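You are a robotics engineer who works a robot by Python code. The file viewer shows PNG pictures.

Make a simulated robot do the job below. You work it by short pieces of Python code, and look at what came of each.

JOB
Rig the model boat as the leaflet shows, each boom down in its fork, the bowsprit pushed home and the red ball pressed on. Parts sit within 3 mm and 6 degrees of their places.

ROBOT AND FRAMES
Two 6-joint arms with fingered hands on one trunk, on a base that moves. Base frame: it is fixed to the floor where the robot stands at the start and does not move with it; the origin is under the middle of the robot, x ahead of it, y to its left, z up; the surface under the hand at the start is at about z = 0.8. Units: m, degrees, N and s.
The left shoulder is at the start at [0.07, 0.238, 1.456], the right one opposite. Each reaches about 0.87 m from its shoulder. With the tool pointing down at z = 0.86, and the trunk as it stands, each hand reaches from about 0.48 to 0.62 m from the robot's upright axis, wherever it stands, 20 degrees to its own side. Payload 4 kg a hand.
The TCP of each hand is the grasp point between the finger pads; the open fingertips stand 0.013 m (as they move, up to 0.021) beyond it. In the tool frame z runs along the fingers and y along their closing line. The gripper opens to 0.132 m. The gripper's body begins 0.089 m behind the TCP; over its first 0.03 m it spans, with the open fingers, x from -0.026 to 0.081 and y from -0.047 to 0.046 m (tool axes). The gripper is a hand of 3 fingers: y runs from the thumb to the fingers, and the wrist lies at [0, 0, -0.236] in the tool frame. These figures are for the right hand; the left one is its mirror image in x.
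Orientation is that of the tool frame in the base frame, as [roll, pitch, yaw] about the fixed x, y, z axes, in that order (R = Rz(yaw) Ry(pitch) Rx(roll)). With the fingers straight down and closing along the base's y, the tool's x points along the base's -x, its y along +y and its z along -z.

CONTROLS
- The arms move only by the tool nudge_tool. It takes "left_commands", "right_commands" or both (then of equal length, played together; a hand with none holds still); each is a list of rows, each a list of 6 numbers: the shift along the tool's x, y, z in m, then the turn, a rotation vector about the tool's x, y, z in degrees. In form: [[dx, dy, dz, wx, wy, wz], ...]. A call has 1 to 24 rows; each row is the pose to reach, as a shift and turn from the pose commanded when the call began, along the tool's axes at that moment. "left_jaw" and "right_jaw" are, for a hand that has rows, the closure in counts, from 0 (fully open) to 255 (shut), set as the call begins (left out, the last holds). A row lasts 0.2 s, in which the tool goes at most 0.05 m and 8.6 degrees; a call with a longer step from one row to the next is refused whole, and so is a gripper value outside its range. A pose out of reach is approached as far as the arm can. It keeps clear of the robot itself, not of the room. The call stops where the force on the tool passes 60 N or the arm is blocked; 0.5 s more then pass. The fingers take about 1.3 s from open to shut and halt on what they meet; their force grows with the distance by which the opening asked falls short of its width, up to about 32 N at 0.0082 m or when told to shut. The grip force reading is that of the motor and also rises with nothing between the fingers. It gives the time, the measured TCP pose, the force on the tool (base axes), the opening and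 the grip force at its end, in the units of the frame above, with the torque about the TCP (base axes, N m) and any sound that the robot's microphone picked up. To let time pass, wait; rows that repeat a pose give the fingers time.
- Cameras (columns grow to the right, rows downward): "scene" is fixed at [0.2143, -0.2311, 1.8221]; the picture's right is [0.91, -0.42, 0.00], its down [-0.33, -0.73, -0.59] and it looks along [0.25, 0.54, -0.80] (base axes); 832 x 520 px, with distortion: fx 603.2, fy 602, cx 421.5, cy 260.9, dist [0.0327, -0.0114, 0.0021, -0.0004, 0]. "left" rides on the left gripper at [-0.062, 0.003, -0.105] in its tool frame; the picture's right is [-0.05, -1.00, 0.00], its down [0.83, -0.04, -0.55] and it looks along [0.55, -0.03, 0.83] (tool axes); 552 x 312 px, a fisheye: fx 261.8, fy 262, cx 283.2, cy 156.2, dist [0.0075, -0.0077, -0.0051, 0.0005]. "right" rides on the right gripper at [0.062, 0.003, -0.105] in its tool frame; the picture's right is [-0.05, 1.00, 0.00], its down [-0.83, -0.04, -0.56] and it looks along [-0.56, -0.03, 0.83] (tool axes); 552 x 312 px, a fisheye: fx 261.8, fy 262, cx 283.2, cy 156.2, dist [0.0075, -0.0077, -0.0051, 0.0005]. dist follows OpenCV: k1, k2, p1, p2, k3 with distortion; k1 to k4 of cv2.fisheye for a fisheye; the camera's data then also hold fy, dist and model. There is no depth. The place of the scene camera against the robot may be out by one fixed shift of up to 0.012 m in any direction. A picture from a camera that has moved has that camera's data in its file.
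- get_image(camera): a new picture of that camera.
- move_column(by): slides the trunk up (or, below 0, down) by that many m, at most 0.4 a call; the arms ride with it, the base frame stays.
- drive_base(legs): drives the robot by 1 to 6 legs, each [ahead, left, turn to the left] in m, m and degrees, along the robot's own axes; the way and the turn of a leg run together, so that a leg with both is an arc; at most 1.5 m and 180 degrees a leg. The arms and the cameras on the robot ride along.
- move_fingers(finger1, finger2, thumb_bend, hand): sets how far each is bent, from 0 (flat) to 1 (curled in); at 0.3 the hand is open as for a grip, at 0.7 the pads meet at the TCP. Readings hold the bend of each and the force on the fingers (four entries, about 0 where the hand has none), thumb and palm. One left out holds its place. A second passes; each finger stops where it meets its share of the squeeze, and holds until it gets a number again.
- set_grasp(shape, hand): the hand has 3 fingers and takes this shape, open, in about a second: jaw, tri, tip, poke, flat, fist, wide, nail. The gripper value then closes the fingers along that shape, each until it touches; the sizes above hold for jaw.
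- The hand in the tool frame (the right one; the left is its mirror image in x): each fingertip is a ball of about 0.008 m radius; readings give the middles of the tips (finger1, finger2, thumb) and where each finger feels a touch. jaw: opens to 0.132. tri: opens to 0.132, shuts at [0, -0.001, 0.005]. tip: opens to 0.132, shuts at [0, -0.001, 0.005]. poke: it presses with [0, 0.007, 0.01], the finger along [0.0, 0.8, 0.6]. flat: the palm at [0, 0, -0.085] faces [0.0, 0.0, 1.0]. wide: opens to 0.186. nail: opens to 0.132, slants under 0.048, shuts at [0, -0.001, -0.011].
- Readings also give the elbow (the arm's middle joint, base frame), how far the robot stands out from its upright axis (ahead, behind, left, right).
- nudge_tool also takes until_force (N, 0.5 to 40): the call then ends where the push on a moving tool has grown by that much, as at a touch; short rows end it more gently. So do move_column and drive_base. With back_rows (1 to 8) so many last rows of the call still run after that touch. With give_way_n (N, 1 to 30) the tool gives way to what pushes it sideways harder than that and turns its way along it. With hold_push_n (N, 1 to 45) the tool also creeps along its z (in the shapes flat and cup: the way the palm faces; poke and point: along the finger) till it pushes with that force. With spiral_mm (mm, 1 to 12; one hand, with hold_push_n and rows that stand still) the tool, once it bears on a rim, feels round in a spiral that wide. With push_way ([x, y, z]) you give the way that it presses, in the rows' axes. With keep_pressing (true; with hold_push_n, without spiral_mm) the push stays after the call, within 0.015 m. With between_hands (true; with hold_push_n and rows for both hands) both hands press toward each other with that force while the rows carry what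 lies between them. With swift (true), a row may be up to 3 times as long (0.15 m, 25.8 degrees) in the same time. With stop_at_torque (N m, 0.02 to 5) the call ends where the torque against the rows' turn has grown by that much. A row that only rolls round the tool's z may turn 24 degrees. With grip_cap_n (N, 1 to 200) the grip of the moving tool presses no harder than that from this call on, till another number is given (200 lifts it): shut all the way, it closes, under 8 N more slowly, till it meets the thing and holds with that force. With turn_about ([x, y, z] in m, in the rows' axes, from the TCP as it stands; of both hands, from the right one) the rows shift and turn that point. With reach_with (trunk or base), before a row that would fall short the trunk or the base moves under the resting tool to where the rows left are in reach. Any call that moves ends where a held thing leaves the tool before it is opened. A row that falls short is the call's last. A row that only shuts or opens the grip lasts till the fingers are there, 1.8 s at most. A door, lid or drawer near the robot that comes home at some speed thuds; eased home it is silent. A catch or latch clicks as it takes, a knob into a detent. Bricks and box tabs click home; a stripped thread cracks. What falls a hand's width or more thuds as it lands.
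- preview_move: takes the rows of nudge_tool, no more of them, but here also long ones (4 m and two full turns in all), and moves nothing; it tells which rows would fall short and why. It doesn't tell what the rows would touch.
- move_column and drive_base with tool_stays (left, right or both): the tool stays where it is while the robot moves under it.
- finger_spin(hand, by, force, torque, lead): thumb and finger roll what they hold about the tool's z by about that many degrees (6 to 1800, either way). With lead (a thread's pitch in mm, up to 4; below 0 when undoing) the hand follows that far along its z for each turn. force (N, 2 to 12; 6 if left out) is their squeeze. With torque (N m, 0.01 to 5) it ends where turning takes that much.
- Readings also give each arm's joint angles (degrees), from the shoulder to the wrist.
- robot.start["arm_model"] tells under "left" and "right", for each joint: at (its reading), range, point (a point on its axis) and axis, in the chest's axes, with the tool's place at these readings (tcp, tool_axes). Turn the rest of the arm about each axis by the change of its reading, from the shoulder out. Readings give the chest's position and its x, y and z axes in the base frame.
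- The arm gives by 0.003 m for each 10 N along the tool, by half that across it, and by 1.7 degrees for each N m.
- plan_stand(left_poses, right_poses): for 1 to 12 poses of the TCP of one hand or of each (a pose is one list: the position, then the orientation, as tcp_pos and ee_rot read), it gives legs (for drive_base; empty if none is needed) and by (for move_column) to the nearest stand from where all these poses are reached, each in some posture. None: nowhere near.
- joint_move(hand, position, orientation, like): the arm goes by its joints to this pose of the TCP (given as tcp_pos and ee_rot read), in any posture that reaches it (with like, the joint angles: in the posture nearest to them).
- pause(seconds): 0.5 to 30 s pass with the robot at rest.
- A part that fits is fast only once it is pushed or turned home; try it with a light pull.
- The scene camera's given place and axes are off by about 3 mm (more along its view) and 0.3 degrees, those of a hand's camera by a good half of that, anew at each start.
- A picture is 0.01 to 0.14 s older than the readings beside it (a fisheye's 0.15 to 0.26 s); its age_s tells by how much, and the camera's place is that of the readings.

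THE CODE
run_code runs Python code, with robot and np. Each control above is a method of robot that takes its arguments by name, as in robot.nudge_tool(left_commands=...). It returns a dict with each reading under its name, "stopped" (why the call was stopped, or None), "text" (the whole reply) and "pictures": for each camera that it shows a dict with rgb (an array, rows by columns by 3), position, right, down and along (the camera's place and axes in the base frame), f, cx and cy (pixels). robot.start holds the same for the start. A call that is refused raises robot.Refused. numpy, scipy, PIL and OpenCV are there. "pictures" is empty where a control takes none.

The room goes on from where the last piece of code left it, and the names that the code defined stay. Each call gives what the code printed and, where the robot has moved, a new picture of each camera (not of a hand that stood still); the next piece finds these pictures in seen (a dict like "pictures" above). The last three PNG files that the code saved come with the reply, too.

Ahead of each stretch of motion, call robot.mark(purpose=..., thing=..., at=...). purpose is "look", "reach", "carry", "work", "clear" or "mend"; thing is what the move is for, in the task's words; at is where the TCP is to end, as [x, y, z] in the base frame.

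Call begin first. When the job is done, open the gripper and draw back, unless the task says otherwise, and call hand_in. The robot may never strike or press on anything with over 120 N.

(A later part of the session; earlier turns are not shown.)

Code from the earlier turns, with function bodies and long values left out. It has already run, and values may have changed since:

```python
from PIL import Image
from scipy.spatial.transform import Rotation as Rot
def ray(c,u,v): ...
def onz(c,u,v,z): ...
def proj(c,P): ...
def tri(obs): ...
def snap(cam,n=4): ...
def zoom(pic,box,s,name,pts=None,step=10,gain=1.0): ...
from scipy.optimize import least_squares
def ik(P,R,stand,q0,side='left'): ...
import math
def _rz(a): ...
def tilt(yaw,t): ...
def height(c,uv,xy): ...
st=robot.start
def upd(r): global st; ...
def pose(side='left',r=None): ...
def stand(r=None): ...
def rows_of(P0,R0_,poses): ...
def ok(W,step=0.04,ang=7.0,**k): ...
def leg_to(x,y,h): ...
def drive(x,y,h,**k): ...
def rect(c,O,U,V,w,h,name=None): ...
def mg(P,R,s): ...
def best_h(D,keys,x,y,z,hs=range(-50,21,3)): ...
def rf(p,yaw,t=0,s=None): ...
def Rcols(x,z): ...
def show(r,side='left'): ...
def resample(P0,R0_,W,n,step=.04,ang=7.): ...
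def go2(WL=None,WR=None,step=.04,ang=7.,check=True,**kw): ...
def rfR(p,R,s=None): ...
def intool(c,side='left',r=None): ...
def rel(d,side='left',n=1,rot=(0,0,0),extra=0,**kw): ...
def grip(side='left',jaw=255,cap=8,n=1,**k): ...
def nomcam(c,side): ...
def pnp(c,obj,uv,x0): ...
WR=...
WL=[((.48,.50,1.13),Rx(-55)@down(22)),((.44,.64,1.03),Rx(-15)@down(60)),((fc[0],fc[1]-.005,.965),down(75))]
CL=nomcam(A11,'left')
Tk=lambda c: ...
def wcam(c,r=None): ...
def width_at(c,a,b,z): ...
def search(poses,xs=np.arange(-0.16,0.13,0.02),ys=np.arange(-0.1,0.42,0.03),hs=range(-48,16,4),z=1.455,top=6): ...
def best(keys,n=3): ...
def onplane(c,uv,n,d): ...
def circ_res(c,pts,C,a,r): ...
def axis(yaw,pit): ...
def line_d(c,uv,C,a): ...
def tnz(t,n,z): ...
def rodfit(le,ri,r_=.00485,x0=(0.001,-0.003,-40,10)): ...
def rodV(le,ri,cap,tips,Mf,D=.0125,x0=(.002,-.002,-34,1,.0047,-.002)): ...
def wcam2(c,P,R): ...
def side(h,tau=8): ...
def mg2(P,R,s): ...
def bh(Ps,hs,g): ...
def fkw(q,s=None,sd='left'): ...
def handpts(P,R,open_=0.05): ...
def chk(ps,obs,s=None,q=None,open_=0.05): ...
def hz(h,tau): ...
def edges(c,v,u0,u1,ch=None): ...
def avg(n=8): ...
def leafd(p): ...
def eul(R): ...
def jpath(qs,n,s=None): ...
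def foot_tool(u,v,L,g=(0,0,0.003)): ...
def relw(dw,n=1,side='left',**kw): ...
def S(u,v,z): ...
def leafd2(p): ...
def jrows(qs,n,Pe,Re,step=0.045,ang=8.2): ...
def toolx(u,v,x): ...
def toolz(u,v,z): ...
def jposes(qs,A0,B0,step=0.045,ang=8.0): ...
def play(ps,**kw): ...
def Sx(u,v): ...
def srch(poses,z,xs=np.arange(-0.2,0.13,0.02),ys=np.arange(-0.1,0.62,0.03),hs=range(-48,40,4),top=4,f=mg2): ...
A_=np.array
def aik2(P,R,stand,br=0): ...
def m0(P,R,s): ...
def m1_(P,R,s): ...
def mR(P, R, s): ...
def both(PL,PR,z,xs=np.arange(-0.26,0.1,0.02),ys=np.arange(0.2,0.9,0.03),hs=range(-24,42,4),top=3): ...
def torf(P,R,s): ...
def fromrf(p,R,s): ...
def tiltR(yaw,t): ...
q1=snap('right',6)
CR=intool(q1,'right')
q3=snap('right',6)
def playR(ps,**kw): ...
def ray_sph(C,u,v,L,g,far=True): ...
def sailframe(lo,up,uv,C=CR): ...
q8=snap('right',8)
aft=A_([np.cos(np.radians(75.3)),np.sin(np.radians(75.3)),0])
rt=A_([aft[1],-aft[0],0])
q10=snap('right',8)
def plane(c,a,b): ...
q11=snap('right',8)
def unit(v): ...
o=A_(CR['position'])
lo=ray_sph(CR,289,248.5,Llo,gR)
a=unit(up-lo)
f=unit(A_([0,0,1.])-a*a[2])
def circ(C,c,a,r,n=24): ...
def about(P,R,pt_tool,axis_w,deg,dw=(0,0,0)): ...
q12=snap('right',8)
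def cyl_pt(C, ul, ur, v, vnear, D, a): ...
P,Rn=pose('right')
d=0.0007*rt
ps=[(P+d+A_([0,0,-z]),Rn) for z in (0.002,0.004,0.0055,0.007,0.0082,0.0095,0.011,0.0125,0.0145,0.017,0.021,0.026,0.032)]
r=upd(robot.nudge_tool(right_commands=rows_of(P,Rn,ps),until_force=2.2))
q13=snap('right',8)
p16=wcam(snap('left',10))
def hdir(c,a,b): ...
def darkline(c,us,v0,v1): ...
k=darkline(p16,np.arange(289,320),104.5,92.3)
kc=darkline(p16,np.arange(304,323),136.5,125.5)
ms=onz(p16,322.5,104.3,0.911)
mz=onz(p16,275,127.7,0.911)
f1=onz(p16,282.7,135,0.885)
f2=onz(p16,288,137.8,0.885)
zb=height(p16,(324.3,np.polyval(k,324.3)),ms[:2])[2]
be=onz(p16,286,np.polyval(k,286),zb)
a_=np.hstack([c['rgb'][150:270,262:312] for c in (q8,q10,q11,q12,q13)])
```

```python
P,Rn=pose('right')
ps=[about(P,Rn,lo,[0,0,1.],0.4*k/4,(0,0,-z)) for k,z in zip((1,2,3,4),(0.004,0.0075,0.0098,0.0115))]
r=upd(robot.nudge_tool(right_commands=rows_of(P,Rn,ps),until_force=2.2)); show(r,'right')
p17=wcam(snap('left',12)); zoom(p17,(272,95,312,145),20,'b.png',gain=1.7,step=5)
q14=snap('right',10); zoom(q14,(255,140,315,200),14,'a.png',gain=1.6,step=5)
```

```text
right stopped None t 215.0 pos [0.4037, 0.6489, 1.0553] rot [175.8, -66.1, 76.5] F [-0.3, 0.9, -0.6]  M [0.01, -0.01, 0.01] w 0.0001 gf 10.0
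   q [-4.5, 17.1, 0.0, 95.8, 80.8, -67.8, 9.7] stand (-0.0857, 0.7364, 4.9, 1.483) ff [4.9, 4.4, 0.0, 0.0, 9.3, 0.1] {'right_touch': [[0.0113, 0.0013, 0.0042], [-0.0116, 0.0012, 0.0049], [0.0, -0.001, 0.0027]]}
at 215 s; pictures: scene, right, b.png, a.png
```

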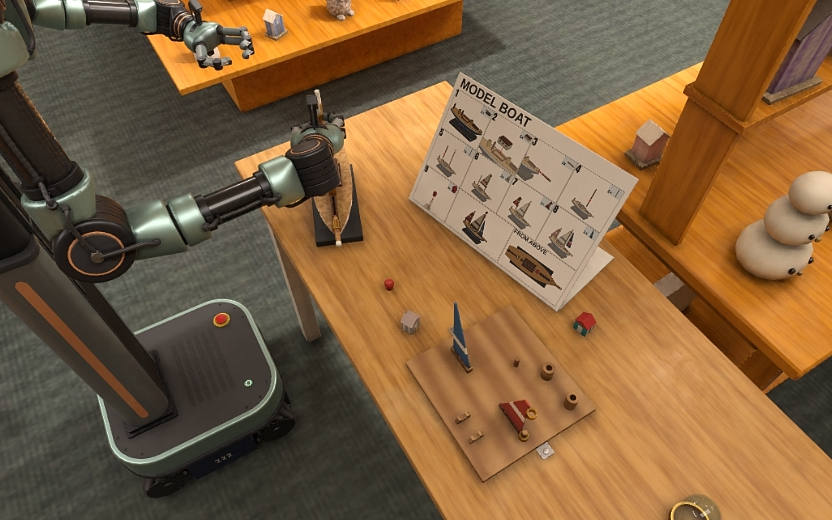

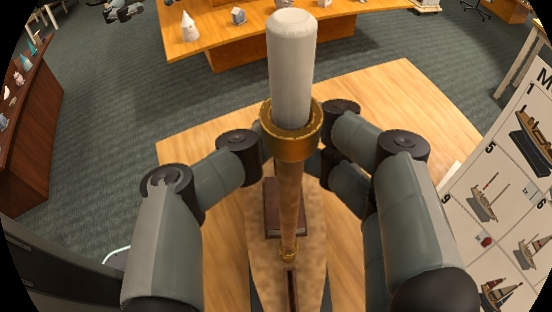

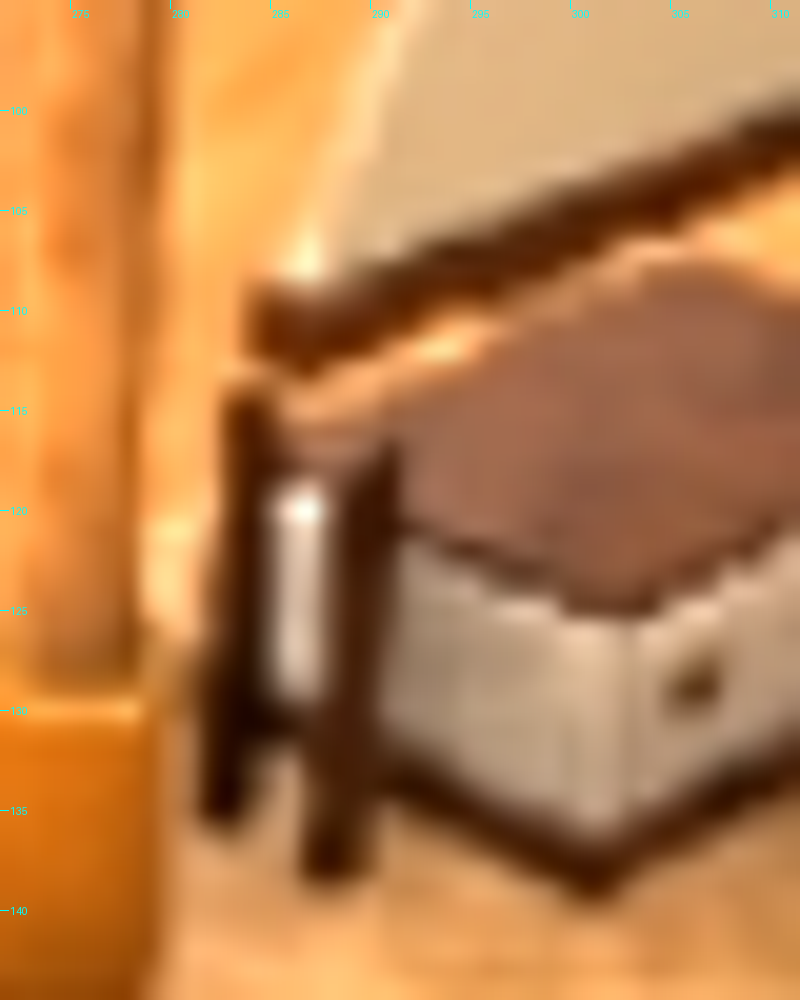

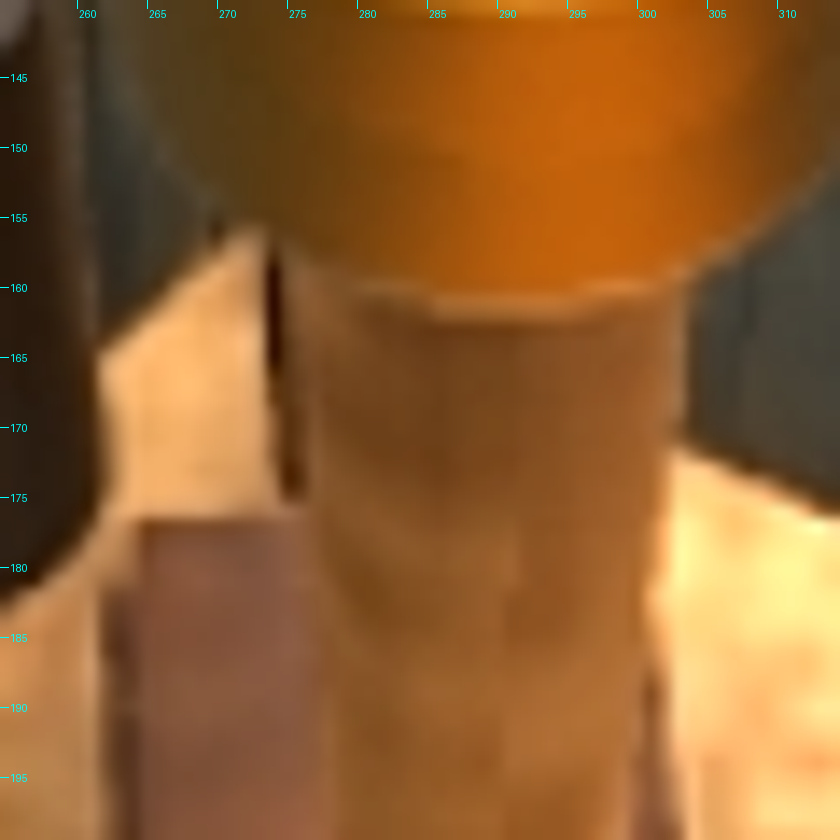

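```python
P,Rn=pose('right')
ps=[(P+A_([0,0,-z]),Rn) for z in np.arange(0.0014,0.018,0.0014)]
r=upd(robot.nudge_tool(right_commands=rows_of(P,Rn,ps),until_force=2.5)); show(r,'right')
p18=wcam(snap('left',12)); zoom(p18,(268,85,340,148),14,'b.png',gain=1.7,step=5)
```

```text
right stopped stopped in row 12 (right hand): the force on the tool changed by as much as was asked; the commanded pose now lies on the row's line, as far along as the tool got t 218.0 pos [0.4025, 0.6507, 1.0434] rot [175.7, -66.1, 76.6] F [0.3, -0.4, 1.6]  M [0.02, 0.02, -0.04] w 0.0001 gf 10.1
   q [-4.3, 16.0, 0.0, 93.7, 80.5, -67.6, 7.5] stand (-0.0856, 0.7364, 4.9, 1.483) ff [4.8, 4.6, 0.0, 0.1, 9.4, 0.0] {'right_touch': [[0.0109, 0.0003, 0.0042], [-0.0125, 0.0014, 0.0046], [-0.0003, -0.0022, 0.0047]]}
at 218 s; pictures: scene, right, b.png
```

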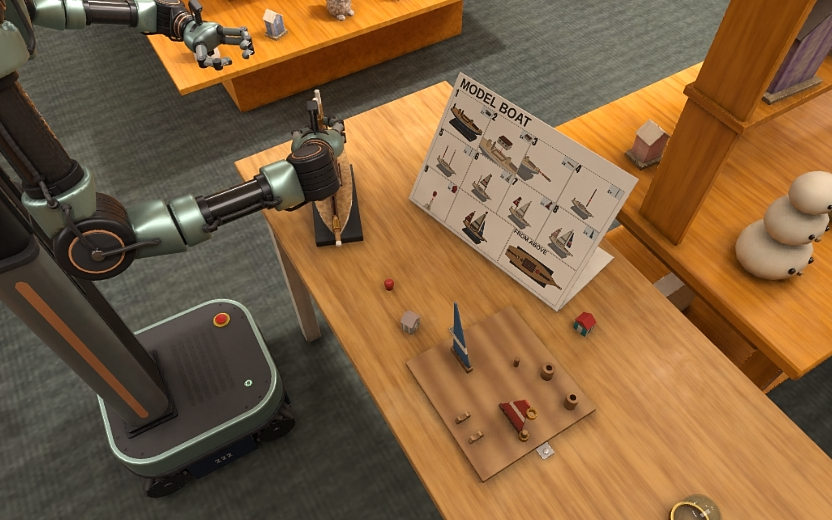

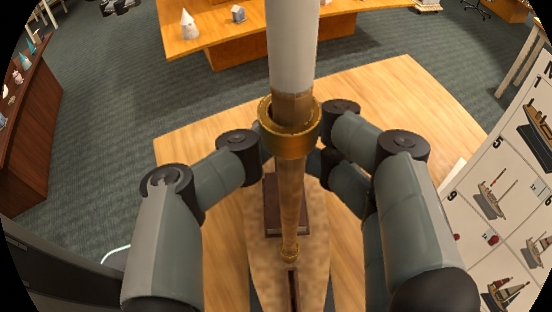

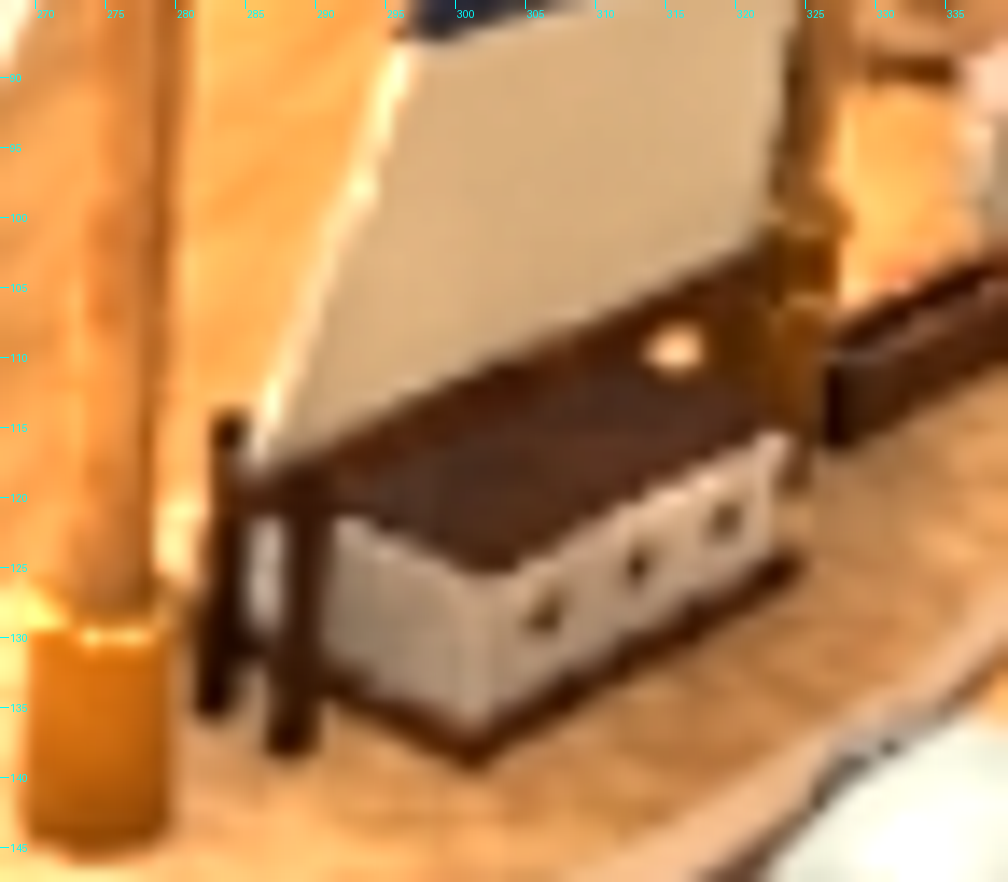

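```python
redplace=[(A_([0.436,0.778,z]),tilt(75,-3)) for z in (1.135,0.977)]
for t in (30,45,60):
    print('jib tilt',t); jp=[(A_([0.485,0.212,z]),tilt(97,t)) for z in (0.89,1.0)]
    for cz in (1.483,1.43): rr=both(redplace,jp,cz,xs=np.arange(-0.16,0.1,0.02),ys=np.arange(0.2,0.62,0.03),hs=range(-24,30,4),top=2)
print('red place alone'); rr=srch(redplace,1.483,xs=np.arange(-0.2,0.1,0.02),ys=np.arange(0.2,0.7,0.03),hs=range(-32,24,4),top=3,f=m0)
print('red pick'); redpick=[(A_([0.516,0.057,z]),tilt(99,-3)) for z in (0.877,0.98,1.08)]
rr=srch(redpick,1.483,xs=np.arange(-0.16,0.1,0.02),ys=np.arange(-0.15,0.3,0.03),hs=range(-52,10,4),top=3,f=m0)
for hh in (-20,-28,-36,-44):
    k=rr[rr[:,3]==hh]; k=k[k[:,0]>=15]
    if len(k): print(hh,k[np.argsort(-k[:,2])][:2].round(2).tolist())
```

```text
jib tilt 30
   [12.036  0.06   0.38   0.   ] [18, 23] [13, 12]
   [10.705  0.04   0.41  -4.   ] [16, 23] [11, 11]
   [  6.241  -0.02    0.47  -12.   ] [14, 19] [6, 7]
   [  6.068  -0.      0.53  -16.   ] [8, 18] [7, 6]
jib tilt 45
   [17.325  0.06   0.38   0.   ] [18, 23] [20, 17]
   [14.148  0.04   0.41  -4.   ] [16, 23] [16, 14]
   [11.529  0.04   0.35   0.   ] [14, 20] [16, 12]
   [11.093  0.06   0.29   4.   ] [14, 21] [11, 14]
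jib tilt 60
   [14.765  0.06   0.29   4.   ] [16, 25] [15, 19]
   [11.767  0.06   0.32   4.   ] [12, 23] [17, 23]
   [13.98  0.06  0.29  4.  ] [14, 21] [17, 20]
   [13.77  0.04  0.35  0.  ] [14, 20] [20, 16]
red place alone
   [ 18.537  -0.18    0.59  -32.   ] [19, 28]
   [ 18.524  -0.18    0.53  -28.   ] [19, 29]
   [ 18.314  -0.06    0.62  -28.   ] [18, 23]
red pick
   [ 23.051  -0.14    0.09  -52.   ] [24, 30, 23]
   [ 22.934  -0.04    0.03  -44.   ] [35, 27, 23]
   [ 22.819  -0.06   -0.06  -36.   ] [32, 28, 23]
-20 [[16.47, 0.08, -0.15, -20.0]]
-28 [[17.09, 0.04, -0.09, -28.0], [15.3, 0.06, -0.09, -28.0]]
-36 [[19.16, 0.02, -0.03, -36.0], [19.03, -0.0, -0.03, -36.0]]
-44 [[22.93, -0.04, 0.03, -44.0], [22.12, -0.02, 0.03, -44.0]]
at 218 s; pictures: none, as the robot has not moved
```

```python
s=stand(); P,Rn=pose('right'); PL,RL=pose()
robot.mark(purpose='clear',thing='white main sail',at=[float(v) for v in P-0.11*Rn[:,2]])
grip('right',180,200)
r=upd(robot.set_grasp(shape='jaw',hand='left'))
Lt=rf([0.33,0.42,1.06],135,0); Lt=(Lt[0],tilt(135+s[2],-3)); print(Lt[0],np.round(aik2(*Lt,s)))
WR=[(P-0.05*Rn[:,2],Rn),(P-0.11*Rn[:,2]+[0,0,0.005],tilt(80,62)),(A_([0.37,0.47,1.1]),tilt(92,52))]
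WL=[((PL+Lt[0])/2+[0.02,0,0.0],Rot.from_rotvec(0.5*Rot.from_matrix(Lt[1]@RL.T).as_rotvec()).as_matrix()@RL),Lt]
go2(WL,WR,left_jaw=185)
q15=snap('right',6); Image.fromarray(q15['rgb']).resize((1380,780),Image.BICUBIC).save('a.png')
```

```text
right stopped None t 219.3 pos [0.4023, 0.6505, 1.0432] rot [175.7, -66.1, 76.6] F [-0.7, 0.0, -0.9] [0.13, 0.02, 0.42] M [-0.03, 0.05, -0.01] w 0.0381 gf 0.1
   q [-4.3, 16.0, 0.0, 93.7, 80.5, -67.6, 7.5] stand (-0.0857, 0.7364, 4.9, 1.483) ff [0.0, 0.1, 0.0, 0.0, 0.0, 0.0] {}
   tips [[0.012, 0.027, 0.0052], [-0.0123, 0.0272, 0.0057], [-0.0005, -0.0285, 0.0048]]
Traceback (most recent call last):
  File "code185", line 5, in <module>
    Lt=rf([0.33,0.42,1.06],135,0); Lt=(Lt[0],tilt(135+s[2],-3)); print(Lt[0],np.round(aik2(*Lt,s)))
                                                                             ~~~~~~~~^^^^^^^^^^^^^
TypeError: loop of ufunc does not support argument 0 of type NoneType which has no callable rint method
at 220 s; pictures: scene, right, left
```

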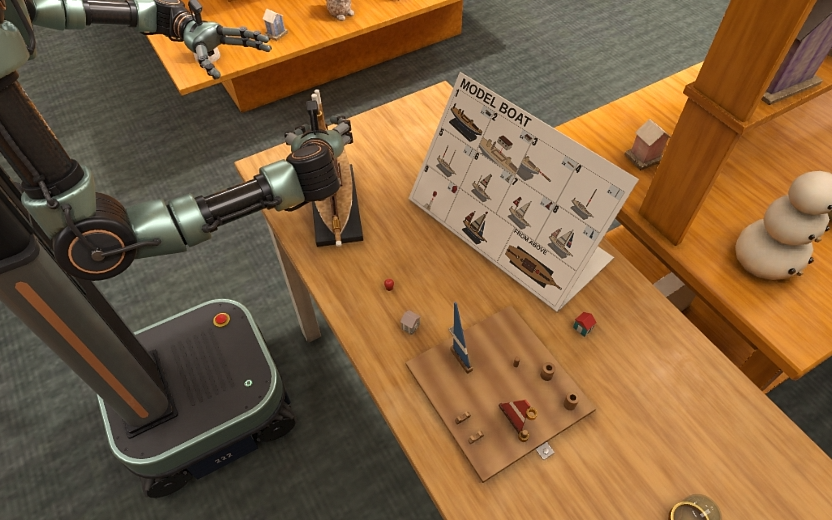

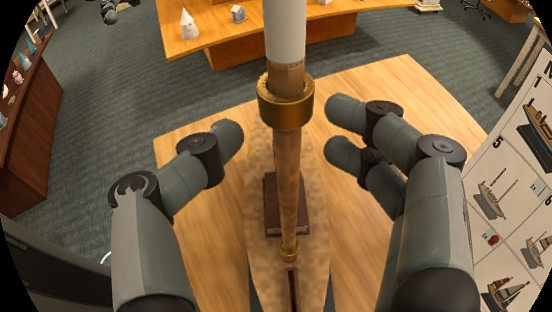

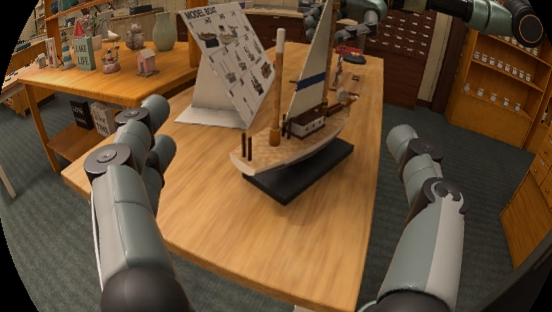

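```python
RP=(0.0,-0.03,-36,1.483)
print([torf(P_,R_,RP)[0].round(3) for P_,R_ in redpick],[np.round(aik2(P_,R_,RP)) for P_,R_ in redpick])
for p_ in ([0.36,0.36,1.05],[0.38,0.34,1.05],[0.36,0.34,1.04],[0.34,0.33,1.04]):
    Lt=(rf(p_,135,0)[0],tilt(135+s[2],-3)); print(p_,np.round(aik2(*Lt,s) or 0),ik(*Lt,s,[0,55,0,95,65,-90,-55])[0].round())
```

```text
[array([ 0.366,  0.374, -0.606]), array([ 0.366,  0.374, -0.503]), array([ 0.366,  0.374, -0.403])] [array([-9., 24., 90., 79., 36.]), array([-12.,  36., 108.,  91.,  24.]), array([-11.,  53., 121.,  96.,  19.])]
[0.36, 0.36, 1.05] [-12.  44. 120.  97.  18.] [-12.  44.   0. 120.  45. -97.  66.]
[0.38, 0.34, 1.05] [ -6.  34. 118. 104.  11.] [  -6.   34.    0.  118.   37. -104.   61.]
[0.36, 0.34, 1.04] [-11.  37. 120. 101.  14.] [ -11.   37.    0.  120.   38. -101.   63.]
[0.34, 0.33, 1.04] [-15.  37. 124. 100.  15.] [ -15.   37.    0.  124.   38. -100.   66.]
at 220 s; pictures: none, as the robot has not moved
```

```python
P,Rn=pose('right'); PL,RL=pose()
Lt=(rf([0.36,0.36,1.055],135,0)[0],tilt(135+s[2],-3))
WR=[(P-0.05*Rn[:,2],Rn),(P-0.11*Rn[:,2]+[0,0,0.005],tilt(80,62)),(A_([0.37,0.47,1.1]),tilt(92,52))]
WL=[((PL+Lt[0])/2+[0.02,0,0.0],Rot.from_rotvec(0.5*Rot.from_matrix(Lt[1]@RL.T).as_rotvec()).as_matrix()@RL),Lt]
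r=go2(WL,WR,left_jaw=185)
if r:
    q15=snap('right',6); Image.fromarray(q15['rgb']).resize((1380,780),Image.BICUBIC).save('a.png')
```

```text
left stopped None t 223.3 pos [0.244, 1.1247, 1.0555] rot [-179.9, 2.9, 140.1] F [0.5, -0.1, -0.4]  M [0.03, 0.0, -0.02] w 0.0373 gf 0.0
   q [-12.1, 45.3, 0.0, 121.7, 46.2, -97.7, 67.7] stand (-0.0857, 0.7364, 4.9, 1.4815) ff [0.0, 0.0, 0.0, 0.1, 0.1, 0.0] {}
right stopped None t 223.3 pos [0.3703, 0.4665, 1.0998] rot [179.9, -52.3, 92.0] F [-0.4, 0.1, 0.2]  M [-0.04, -0.01, -0.02] w 0.0382 gf 0.1
   q [0.8, 47.0, 0.0, 89.3, 99.1, -88.1, 1.7] stand (-0.0857, 0.7364, 4.9, 1.4815) ff [0.0, 0.0, 0.0, 0.0, 0.0, 0.1] {}
at 223 s; pictures: scene, right, left, a.png
```

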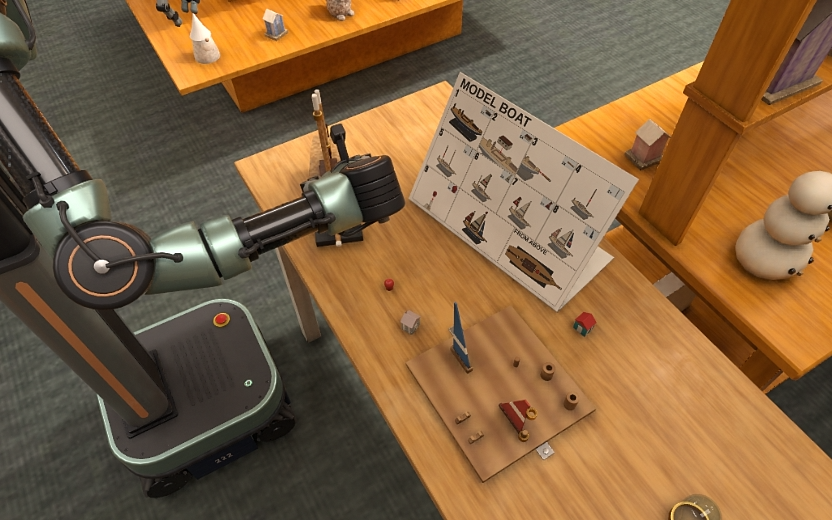

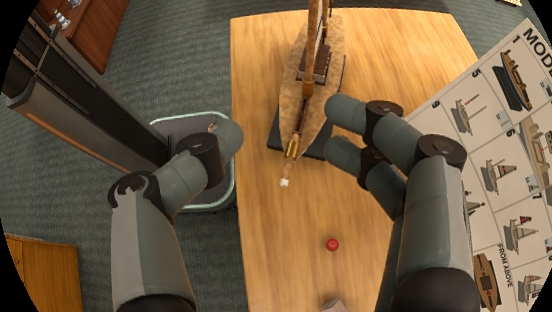

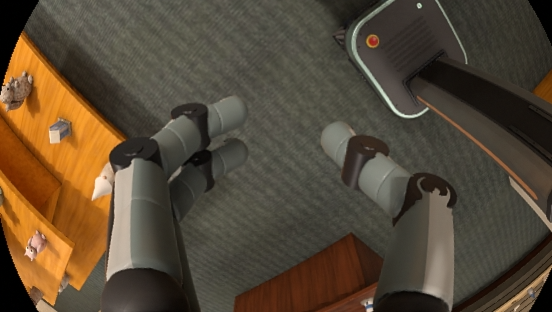

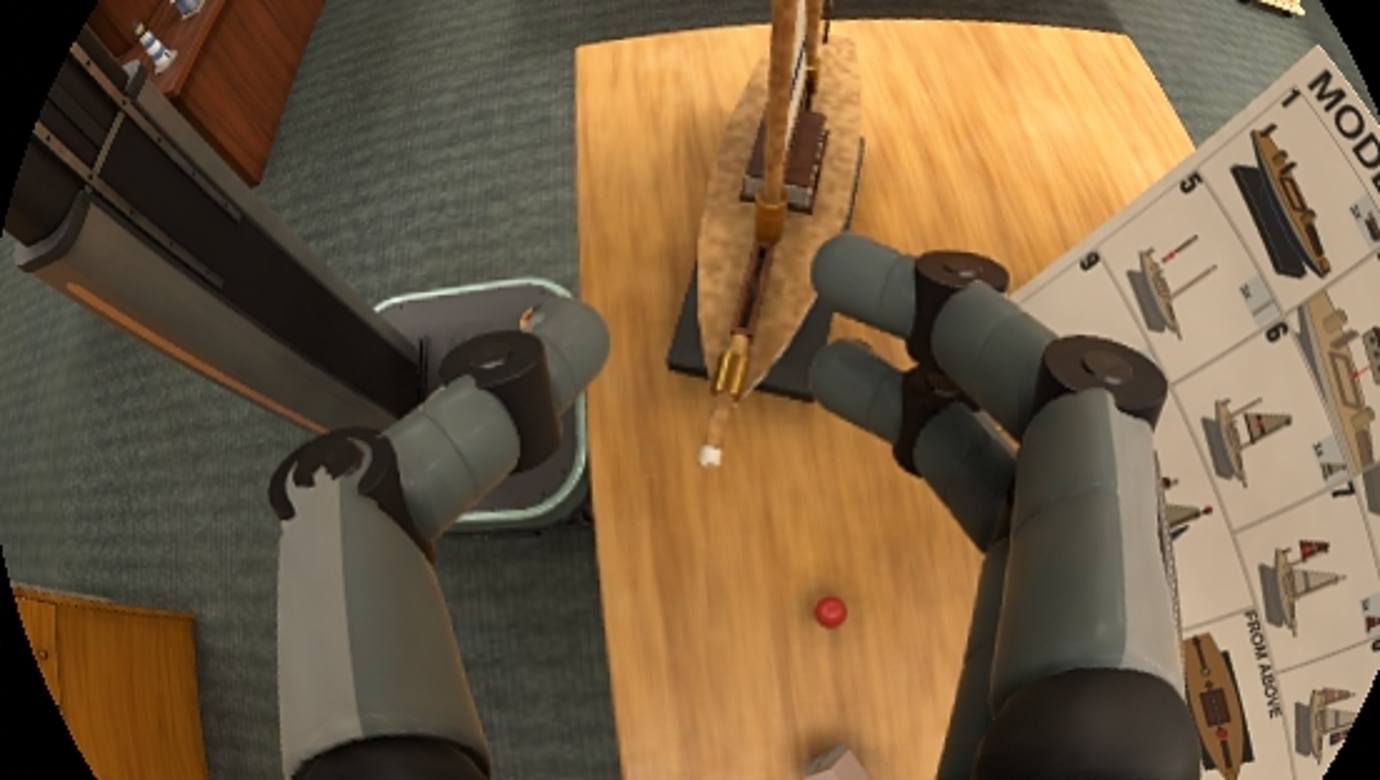

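```python
def legs_via(*stands):
    x0,y0,h0,_=stand(); out=[]
    for x,y,h in stands:
        d=_rz(-math.radians(h0))[:2,:2]@[x-x0,y-y0]; th=math.radians(h-h0)
        if abs(th)>1e-4:
            M=np.array([[math.sin(th),-(1-math.cos(th))],[1-math.cos(th),math.sin(th)]])/th; d=np.linalg.solve(M,d)
        out.append([float(d[0]),float(d[1]),float(h-h0)]); x0,y0,h0=x,y,h
    return out
robot.mark(purpose='reach',thing='red sail',at=[0.516,0.057,0.877])
r=upd(robot.drive_base(legs=legs_via((-0.11,0.13,-2),RP[:3]))); show(r); show(r,'right')
t1=wcam(snap('left',6)); Image.fromarray(t1['rgb']).resize((1380,780),Image.BICUBIC).save('a.png')
```

```text
left stopped None t 229.1 pos [0.502, 0.0449, 1.0547] rot [-179.9, 3.0, 99.5] F [0.5, -0.3, 0.3]  M [0.01, 0.04, 0.01] w 0.0373 gf 0.1
   q [-12.0, 45.2, 0.0, 121.7, 46.1, -97.8, 67.6] stand (0.0001, -0.0348, -35.6, 1.4834) ff [0.1, 0.1, 0.0, 0.0, 0.1, 0.0] {}
right stopped None t 229.1 pos [0.1704, -0.5369, 1.1001] rot [180.0, -52.2, 51.5] F [0.3, 0.6, 1.0]  M [0.0, 0.0, 0.01] w 0.0382 gf 0.1
   q [0.9, 46.8, 0.0, 89.2, 99.0, -88.2, 1.7] stand (0.0001, -0.0348, -35.6, 1.4834) ff [0.0, 0.0, 0.1, 0.0, 0.0, 0.0] {}
at 229 s; pictures: scene, right, left, a.png
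```

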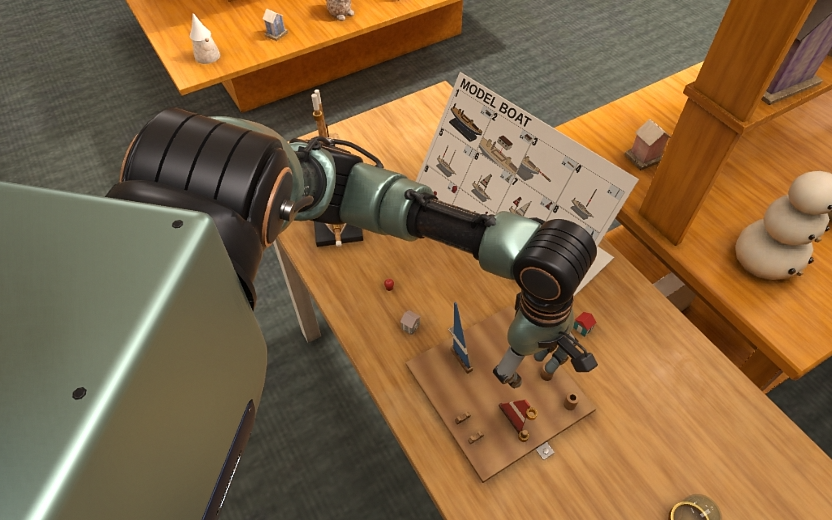

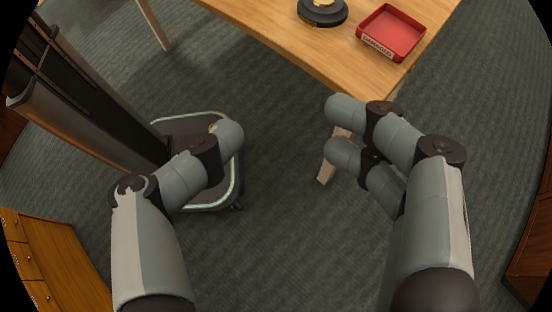

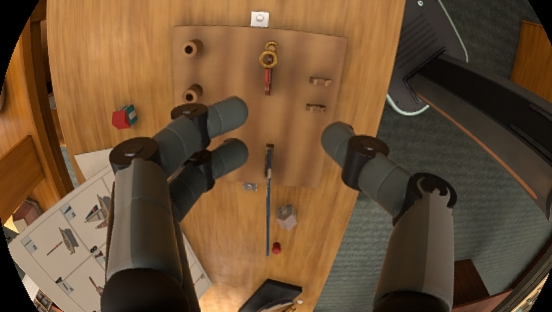

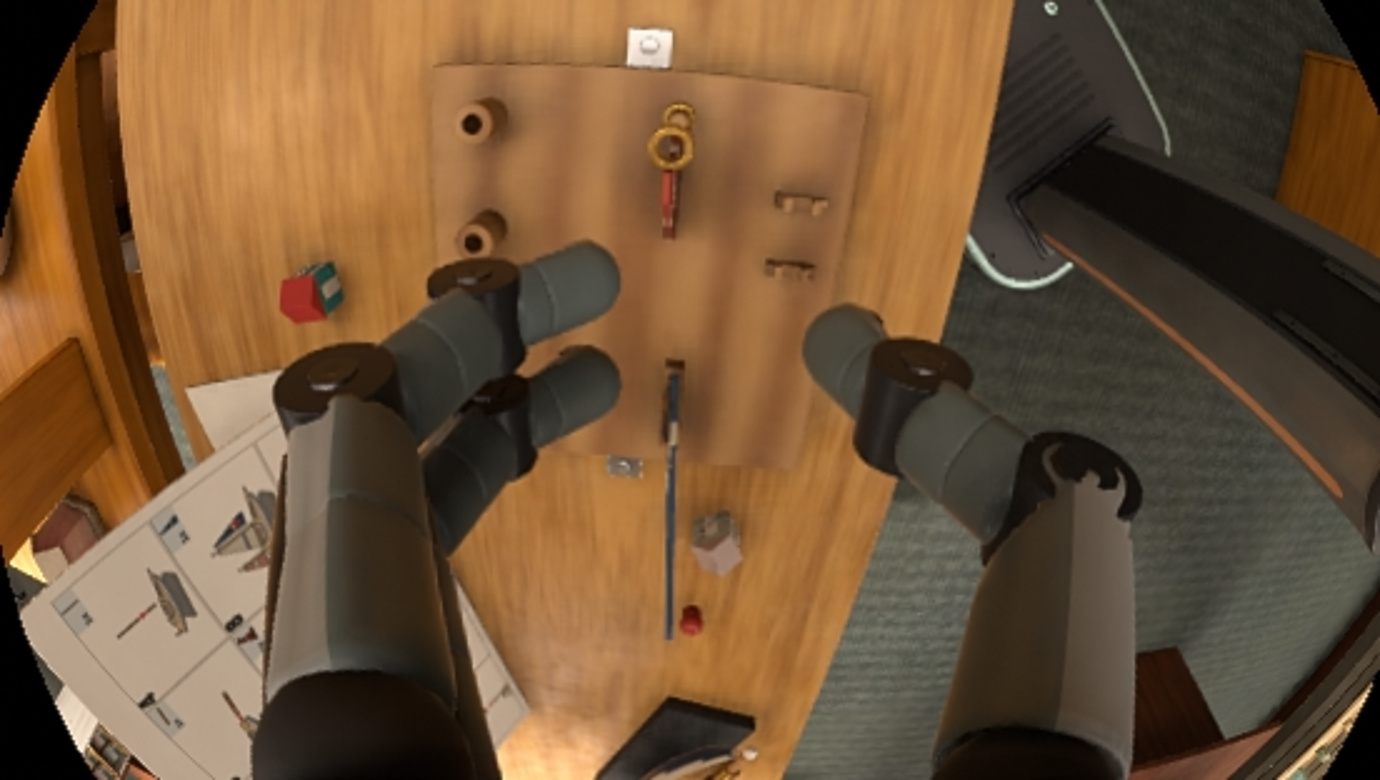

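```python
zoom(t1,(245,35,295,105),15,'a.png',gain=1.3,step=5)
zoom(q3,(200,200,275,300),10,'b.png',gain=1.3,step=5)
u_=onz(t1,268.3,58.5,0.917); l_=onz(t1,271.5,47.5,0.82); c_=onz(t1,267.2,95,0.816); h_=onz(t1,267.5,80,0.928)
print(u_,l_,c_,h_,np.degrees(np.arctan2(*(c_-l_)[1::-1])),np.linalg.norm((c_-l_)[:2]))
print('q3',tri([(q3,222.3,264),(q1,238,169)]),tri([(q3,252,280.5),(q1,257,213.5)]))
print('head fore/aft',onz(q3,215.5,244,0.928),onz(q3,214,220,0.928),'clew',onz(q3,243,209,0.816))
```

```text
[0.519  0.0322 0.917 ] [0.5195 0.0337 0.82  ] [0.5119 0.0998 0.816 ] [0.5156 0.0501 0.928 ] 96.54861361848968 0.06652589807411623
q3 (array([0.52  , 0.0322, 0.9165]), [array([-0.4, -0. ]), array([0.3, 0. ])]) (array([0.5203, 0.0317, 0.8238]), [array([-0.3, -0. ]), array([0.2, 0. ])])
head fore/aft [0.52   0.0398 0.928 ] [0.5188 0.0516 0.928 ] clew [0.5121 0.0988 0.816 ]
at 229 s; pictures: a.png, b.png
```

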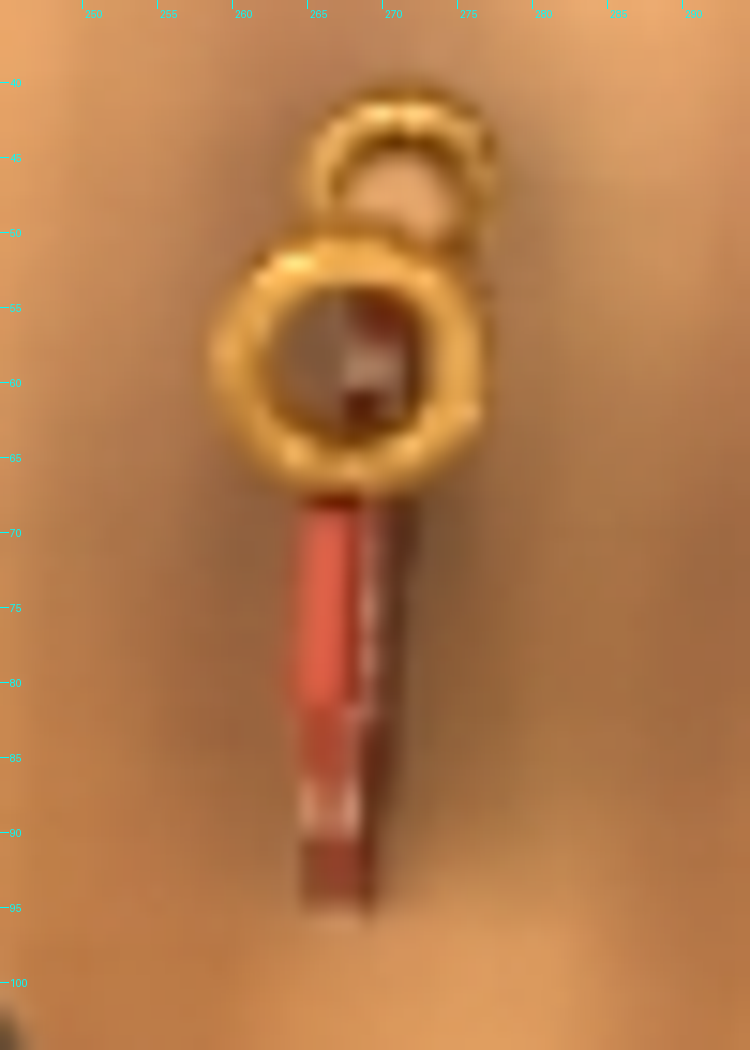

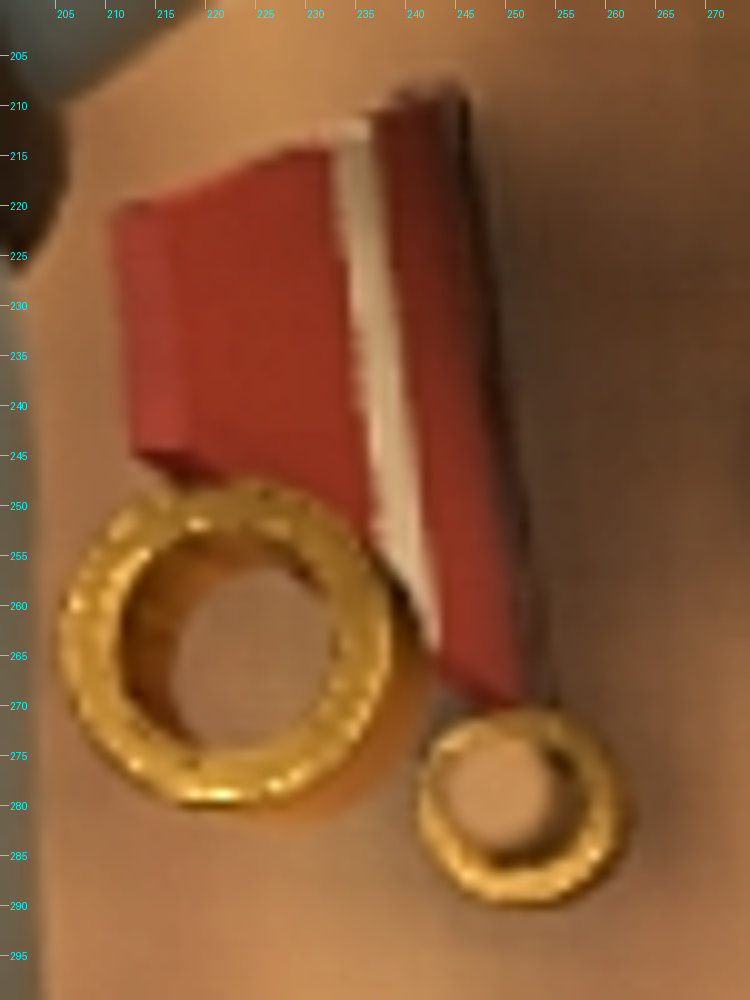

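```python
print(pose('left'),pose('right'),stand())
```

```text
(array([0.502 , 0.0449, 1.0547]), array([[-0.1648,  0.9863,  0.0069],
       [ 0.9849,  0.165 , -0.0519],
       [-0.0523, -0.0017, -0.9986]])) (array([ 0.1704, -0.5369,  1.1001]), array([[ 0.3815,  0.7826,  0.4919],
       [ 0.4797, -0.6225,  0.6184],
       [ 0.7902,  0.    , -0.6129]])) (0.0001, -0.0348, -35.6, 1.4834)
at 229 s; pictures: none, as the robot has not moved
```

```python
c=snap('left'); w=wcam(c); sc=snap('scene')
ax=np.array([0.5195,0.033]); hd=np.radians(96.5); af=np.array([np.cos(hd),np.sin(hd)])
pts=[np.r_[ax,0.9165],np.r_[ax,0.821],np.r_[ax+af*0.008,0.928],np.r_[ax+af*0.019,0.928],np.r_[ax+af*0.0665,0.816],np.r_[ax+af*0.026,0.873]]
uv=proj(w,np.array(pts)); print(uv)
zoom(c,(150,60,450,312),3,'a.png',pts=uv,step=20)
Image.fromarray(sc['rgb']).save('b.png')
Image.fromarray(c['rgb']).resize((1104,624)).save('c.png')
```

```text
[[267.6669  59.1109]
 [271.5941  47.0673]
 [266.2124  69.8188]
 [265.1884  81.4607]
 [267.2704  94.5006]
 [267.6481  75.3582]]
at 229 s; pictures: a.png, b.png, c.png
```

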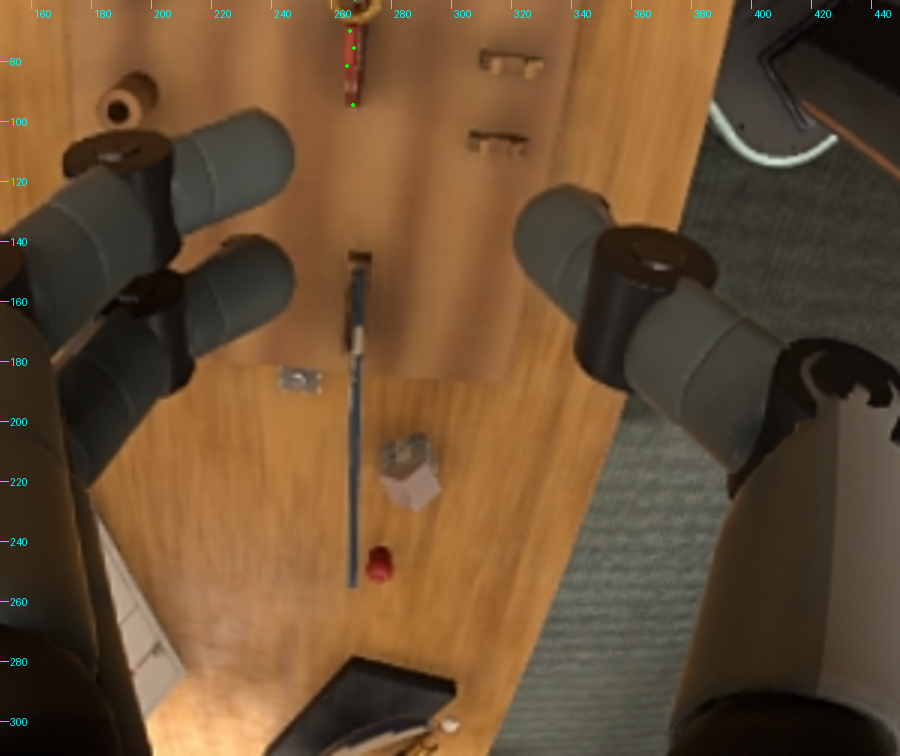

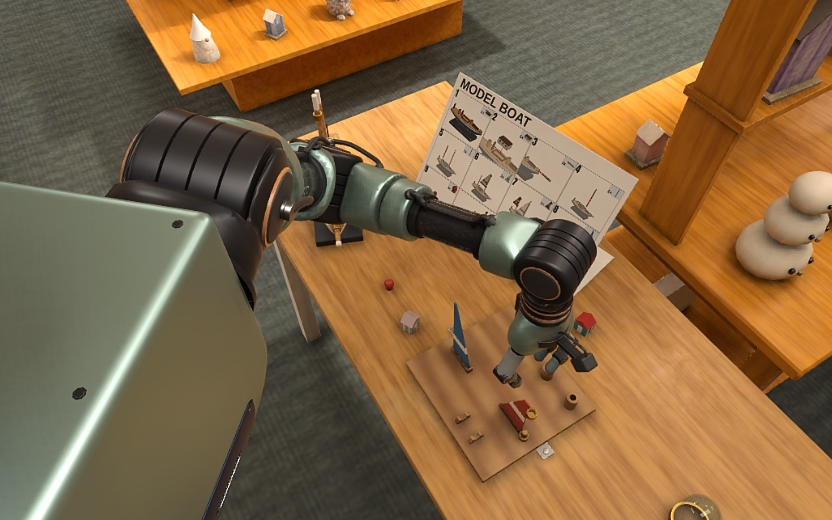

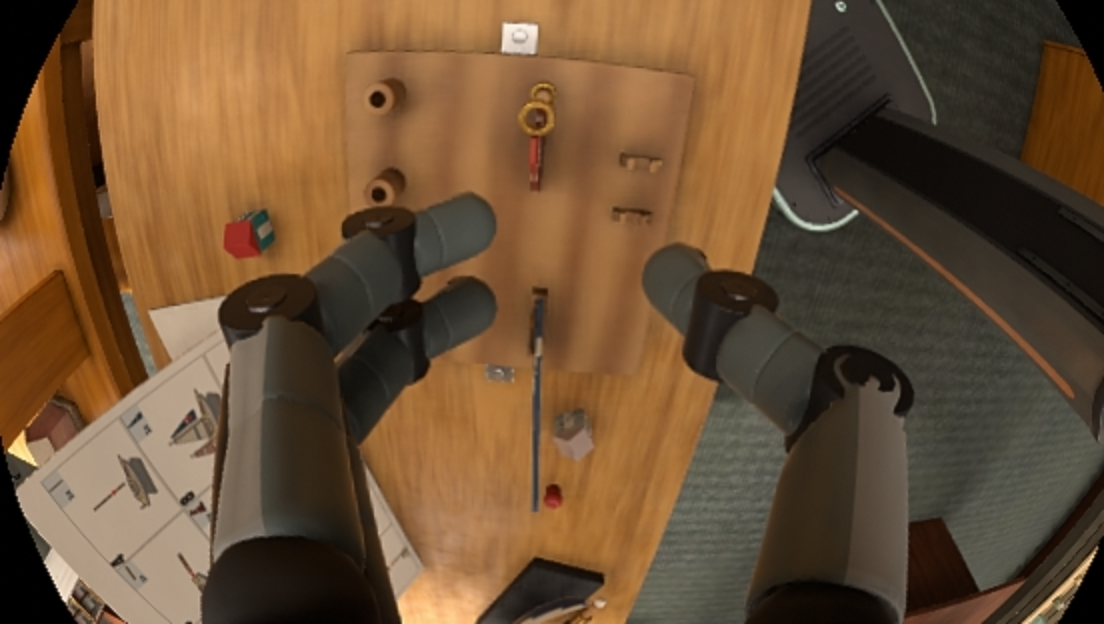

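```python
Pg=np.array([0.5166,0.059,0.878]); Rg=tilt(96.5,-3)
robot.mark(purpose='reach',thing='red sail',at=Pg.tolist())
r=go2(WL=[(Pg+[0,0,0.075],Rg),(Pg,Rg)],step=0.025)
c=snap('left'); t2=wcam(c)
zoom(c,(170,0,400,230),4,'a.png',step=20,pts=proj(t2,np.array(pts)))
print(st['left_fingertips'])
```

```text
left stopped None t 231.1 pos [0.5183, 0.0576, 0.8804] rot [-179.9, 3.1, 96.4] F [-0.3, 0.9, -0.8]  M [0.01, 0.0, -0.01] w 0.0374 gf 0.0
   q [-10.1, 25.8, 0.0, 91.2, 28.2, -78.7, 42.2] stand (0.0001, -0.0348, -35.6, 1.4834) ff [0.0, 0.0, 0.1, 0.0, 0.0, 0.1] {}
[[-0.0118, 0.027, 0.0046], [0.0117, 0.0262, 0.0053], [0.0003, -0.0273, 0.0034]]
at 231 s; pictures: scene, left, a.png
```

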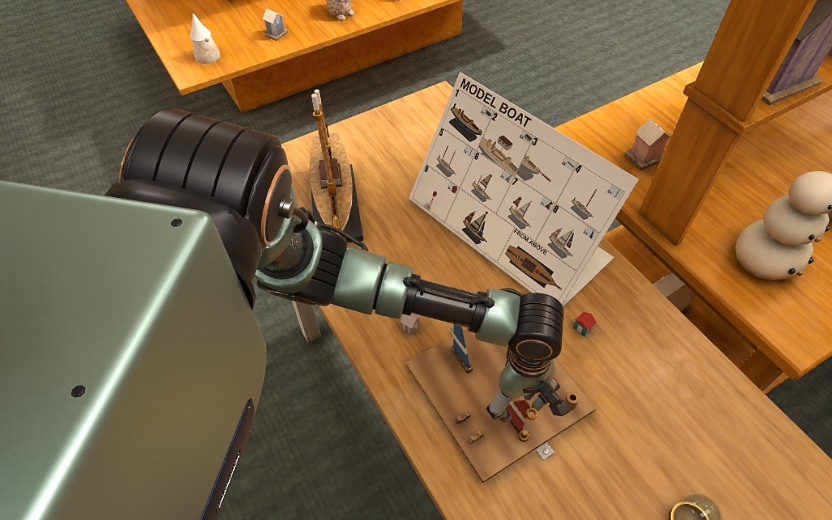

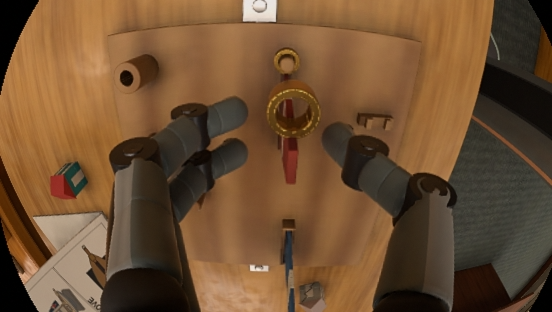

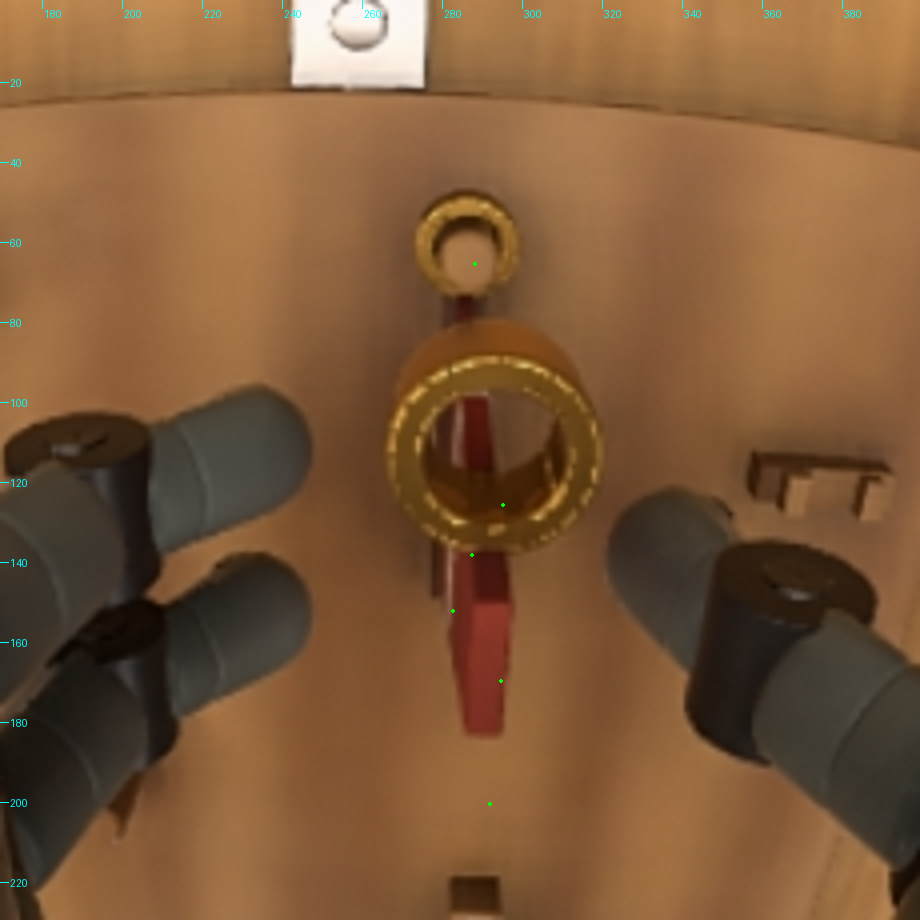

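```python
def ringpos(C,uL,uR,D=0.0175):
    a=ray(C,*uL); b=ray(C,*uR); th=np.arccos(a@b); d=D/2/np.sin(th/2); return np.array(C['position'])+unit(a+b)*d
up=ringpos(CL,(266.3,113),(319.8,113)); lo=ringpos(CL,(273.4,60.5),(299,60.5)); print('tool',up,lo)
P,R=pose('left'); print('world',P+R@up,P+R@lo)
print('onz',onz(t2,293,113,0.9165),onz(t2,286.3,60.5,0.821))
for uv in[(292.5,150),(290,183)]: print(onz(t2,*uv,0.928),R.T@(onz(t2,*uv,0.928)-P))
print('tips world',[P+R@np.array(t) for t in st['left_fingertips']])
uv1=proj(t1,np.array([[0.5195,0.033,0.9165]])); print(uv1)
```

```text
tool [-0.0266 -0.0013 -0.0256] [-0.0214 -0.0003  0.0745]
world [0.5199 0.0324 0.9074] [0.5207 0.0323 0.8072]
onz [0.5209 0.0291 0.9165] [0.5213 0.0301 0.821 ]
[0.5204 0.035  0.928 ] [-0.0252 -0.0006 -0.0463]
[0.5191 0.0456 0.928 ] [-0.0145 -0.0006 -0.0469]
tips world [array([0.5465, 0.0486, 0.8764]), array([0.5431, 0.0718, 0.8744]), array([0.4912, 0.0547, 0.877 ])]
[[267.6669  59.1109]]
at 231 s; pictures: none, as the robot has not moved
```

```python
zoom(t1,(245,30,295,100),14,'a.png',step=5)
zoom(t2,(255,40,330,190),6,'b.png',step=5)
zoom(snap('scene'),(480,370,560,450),11,'c.png',step=10)
```

```text
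at 231 s; pictures: a.png, b.png, c.png
```

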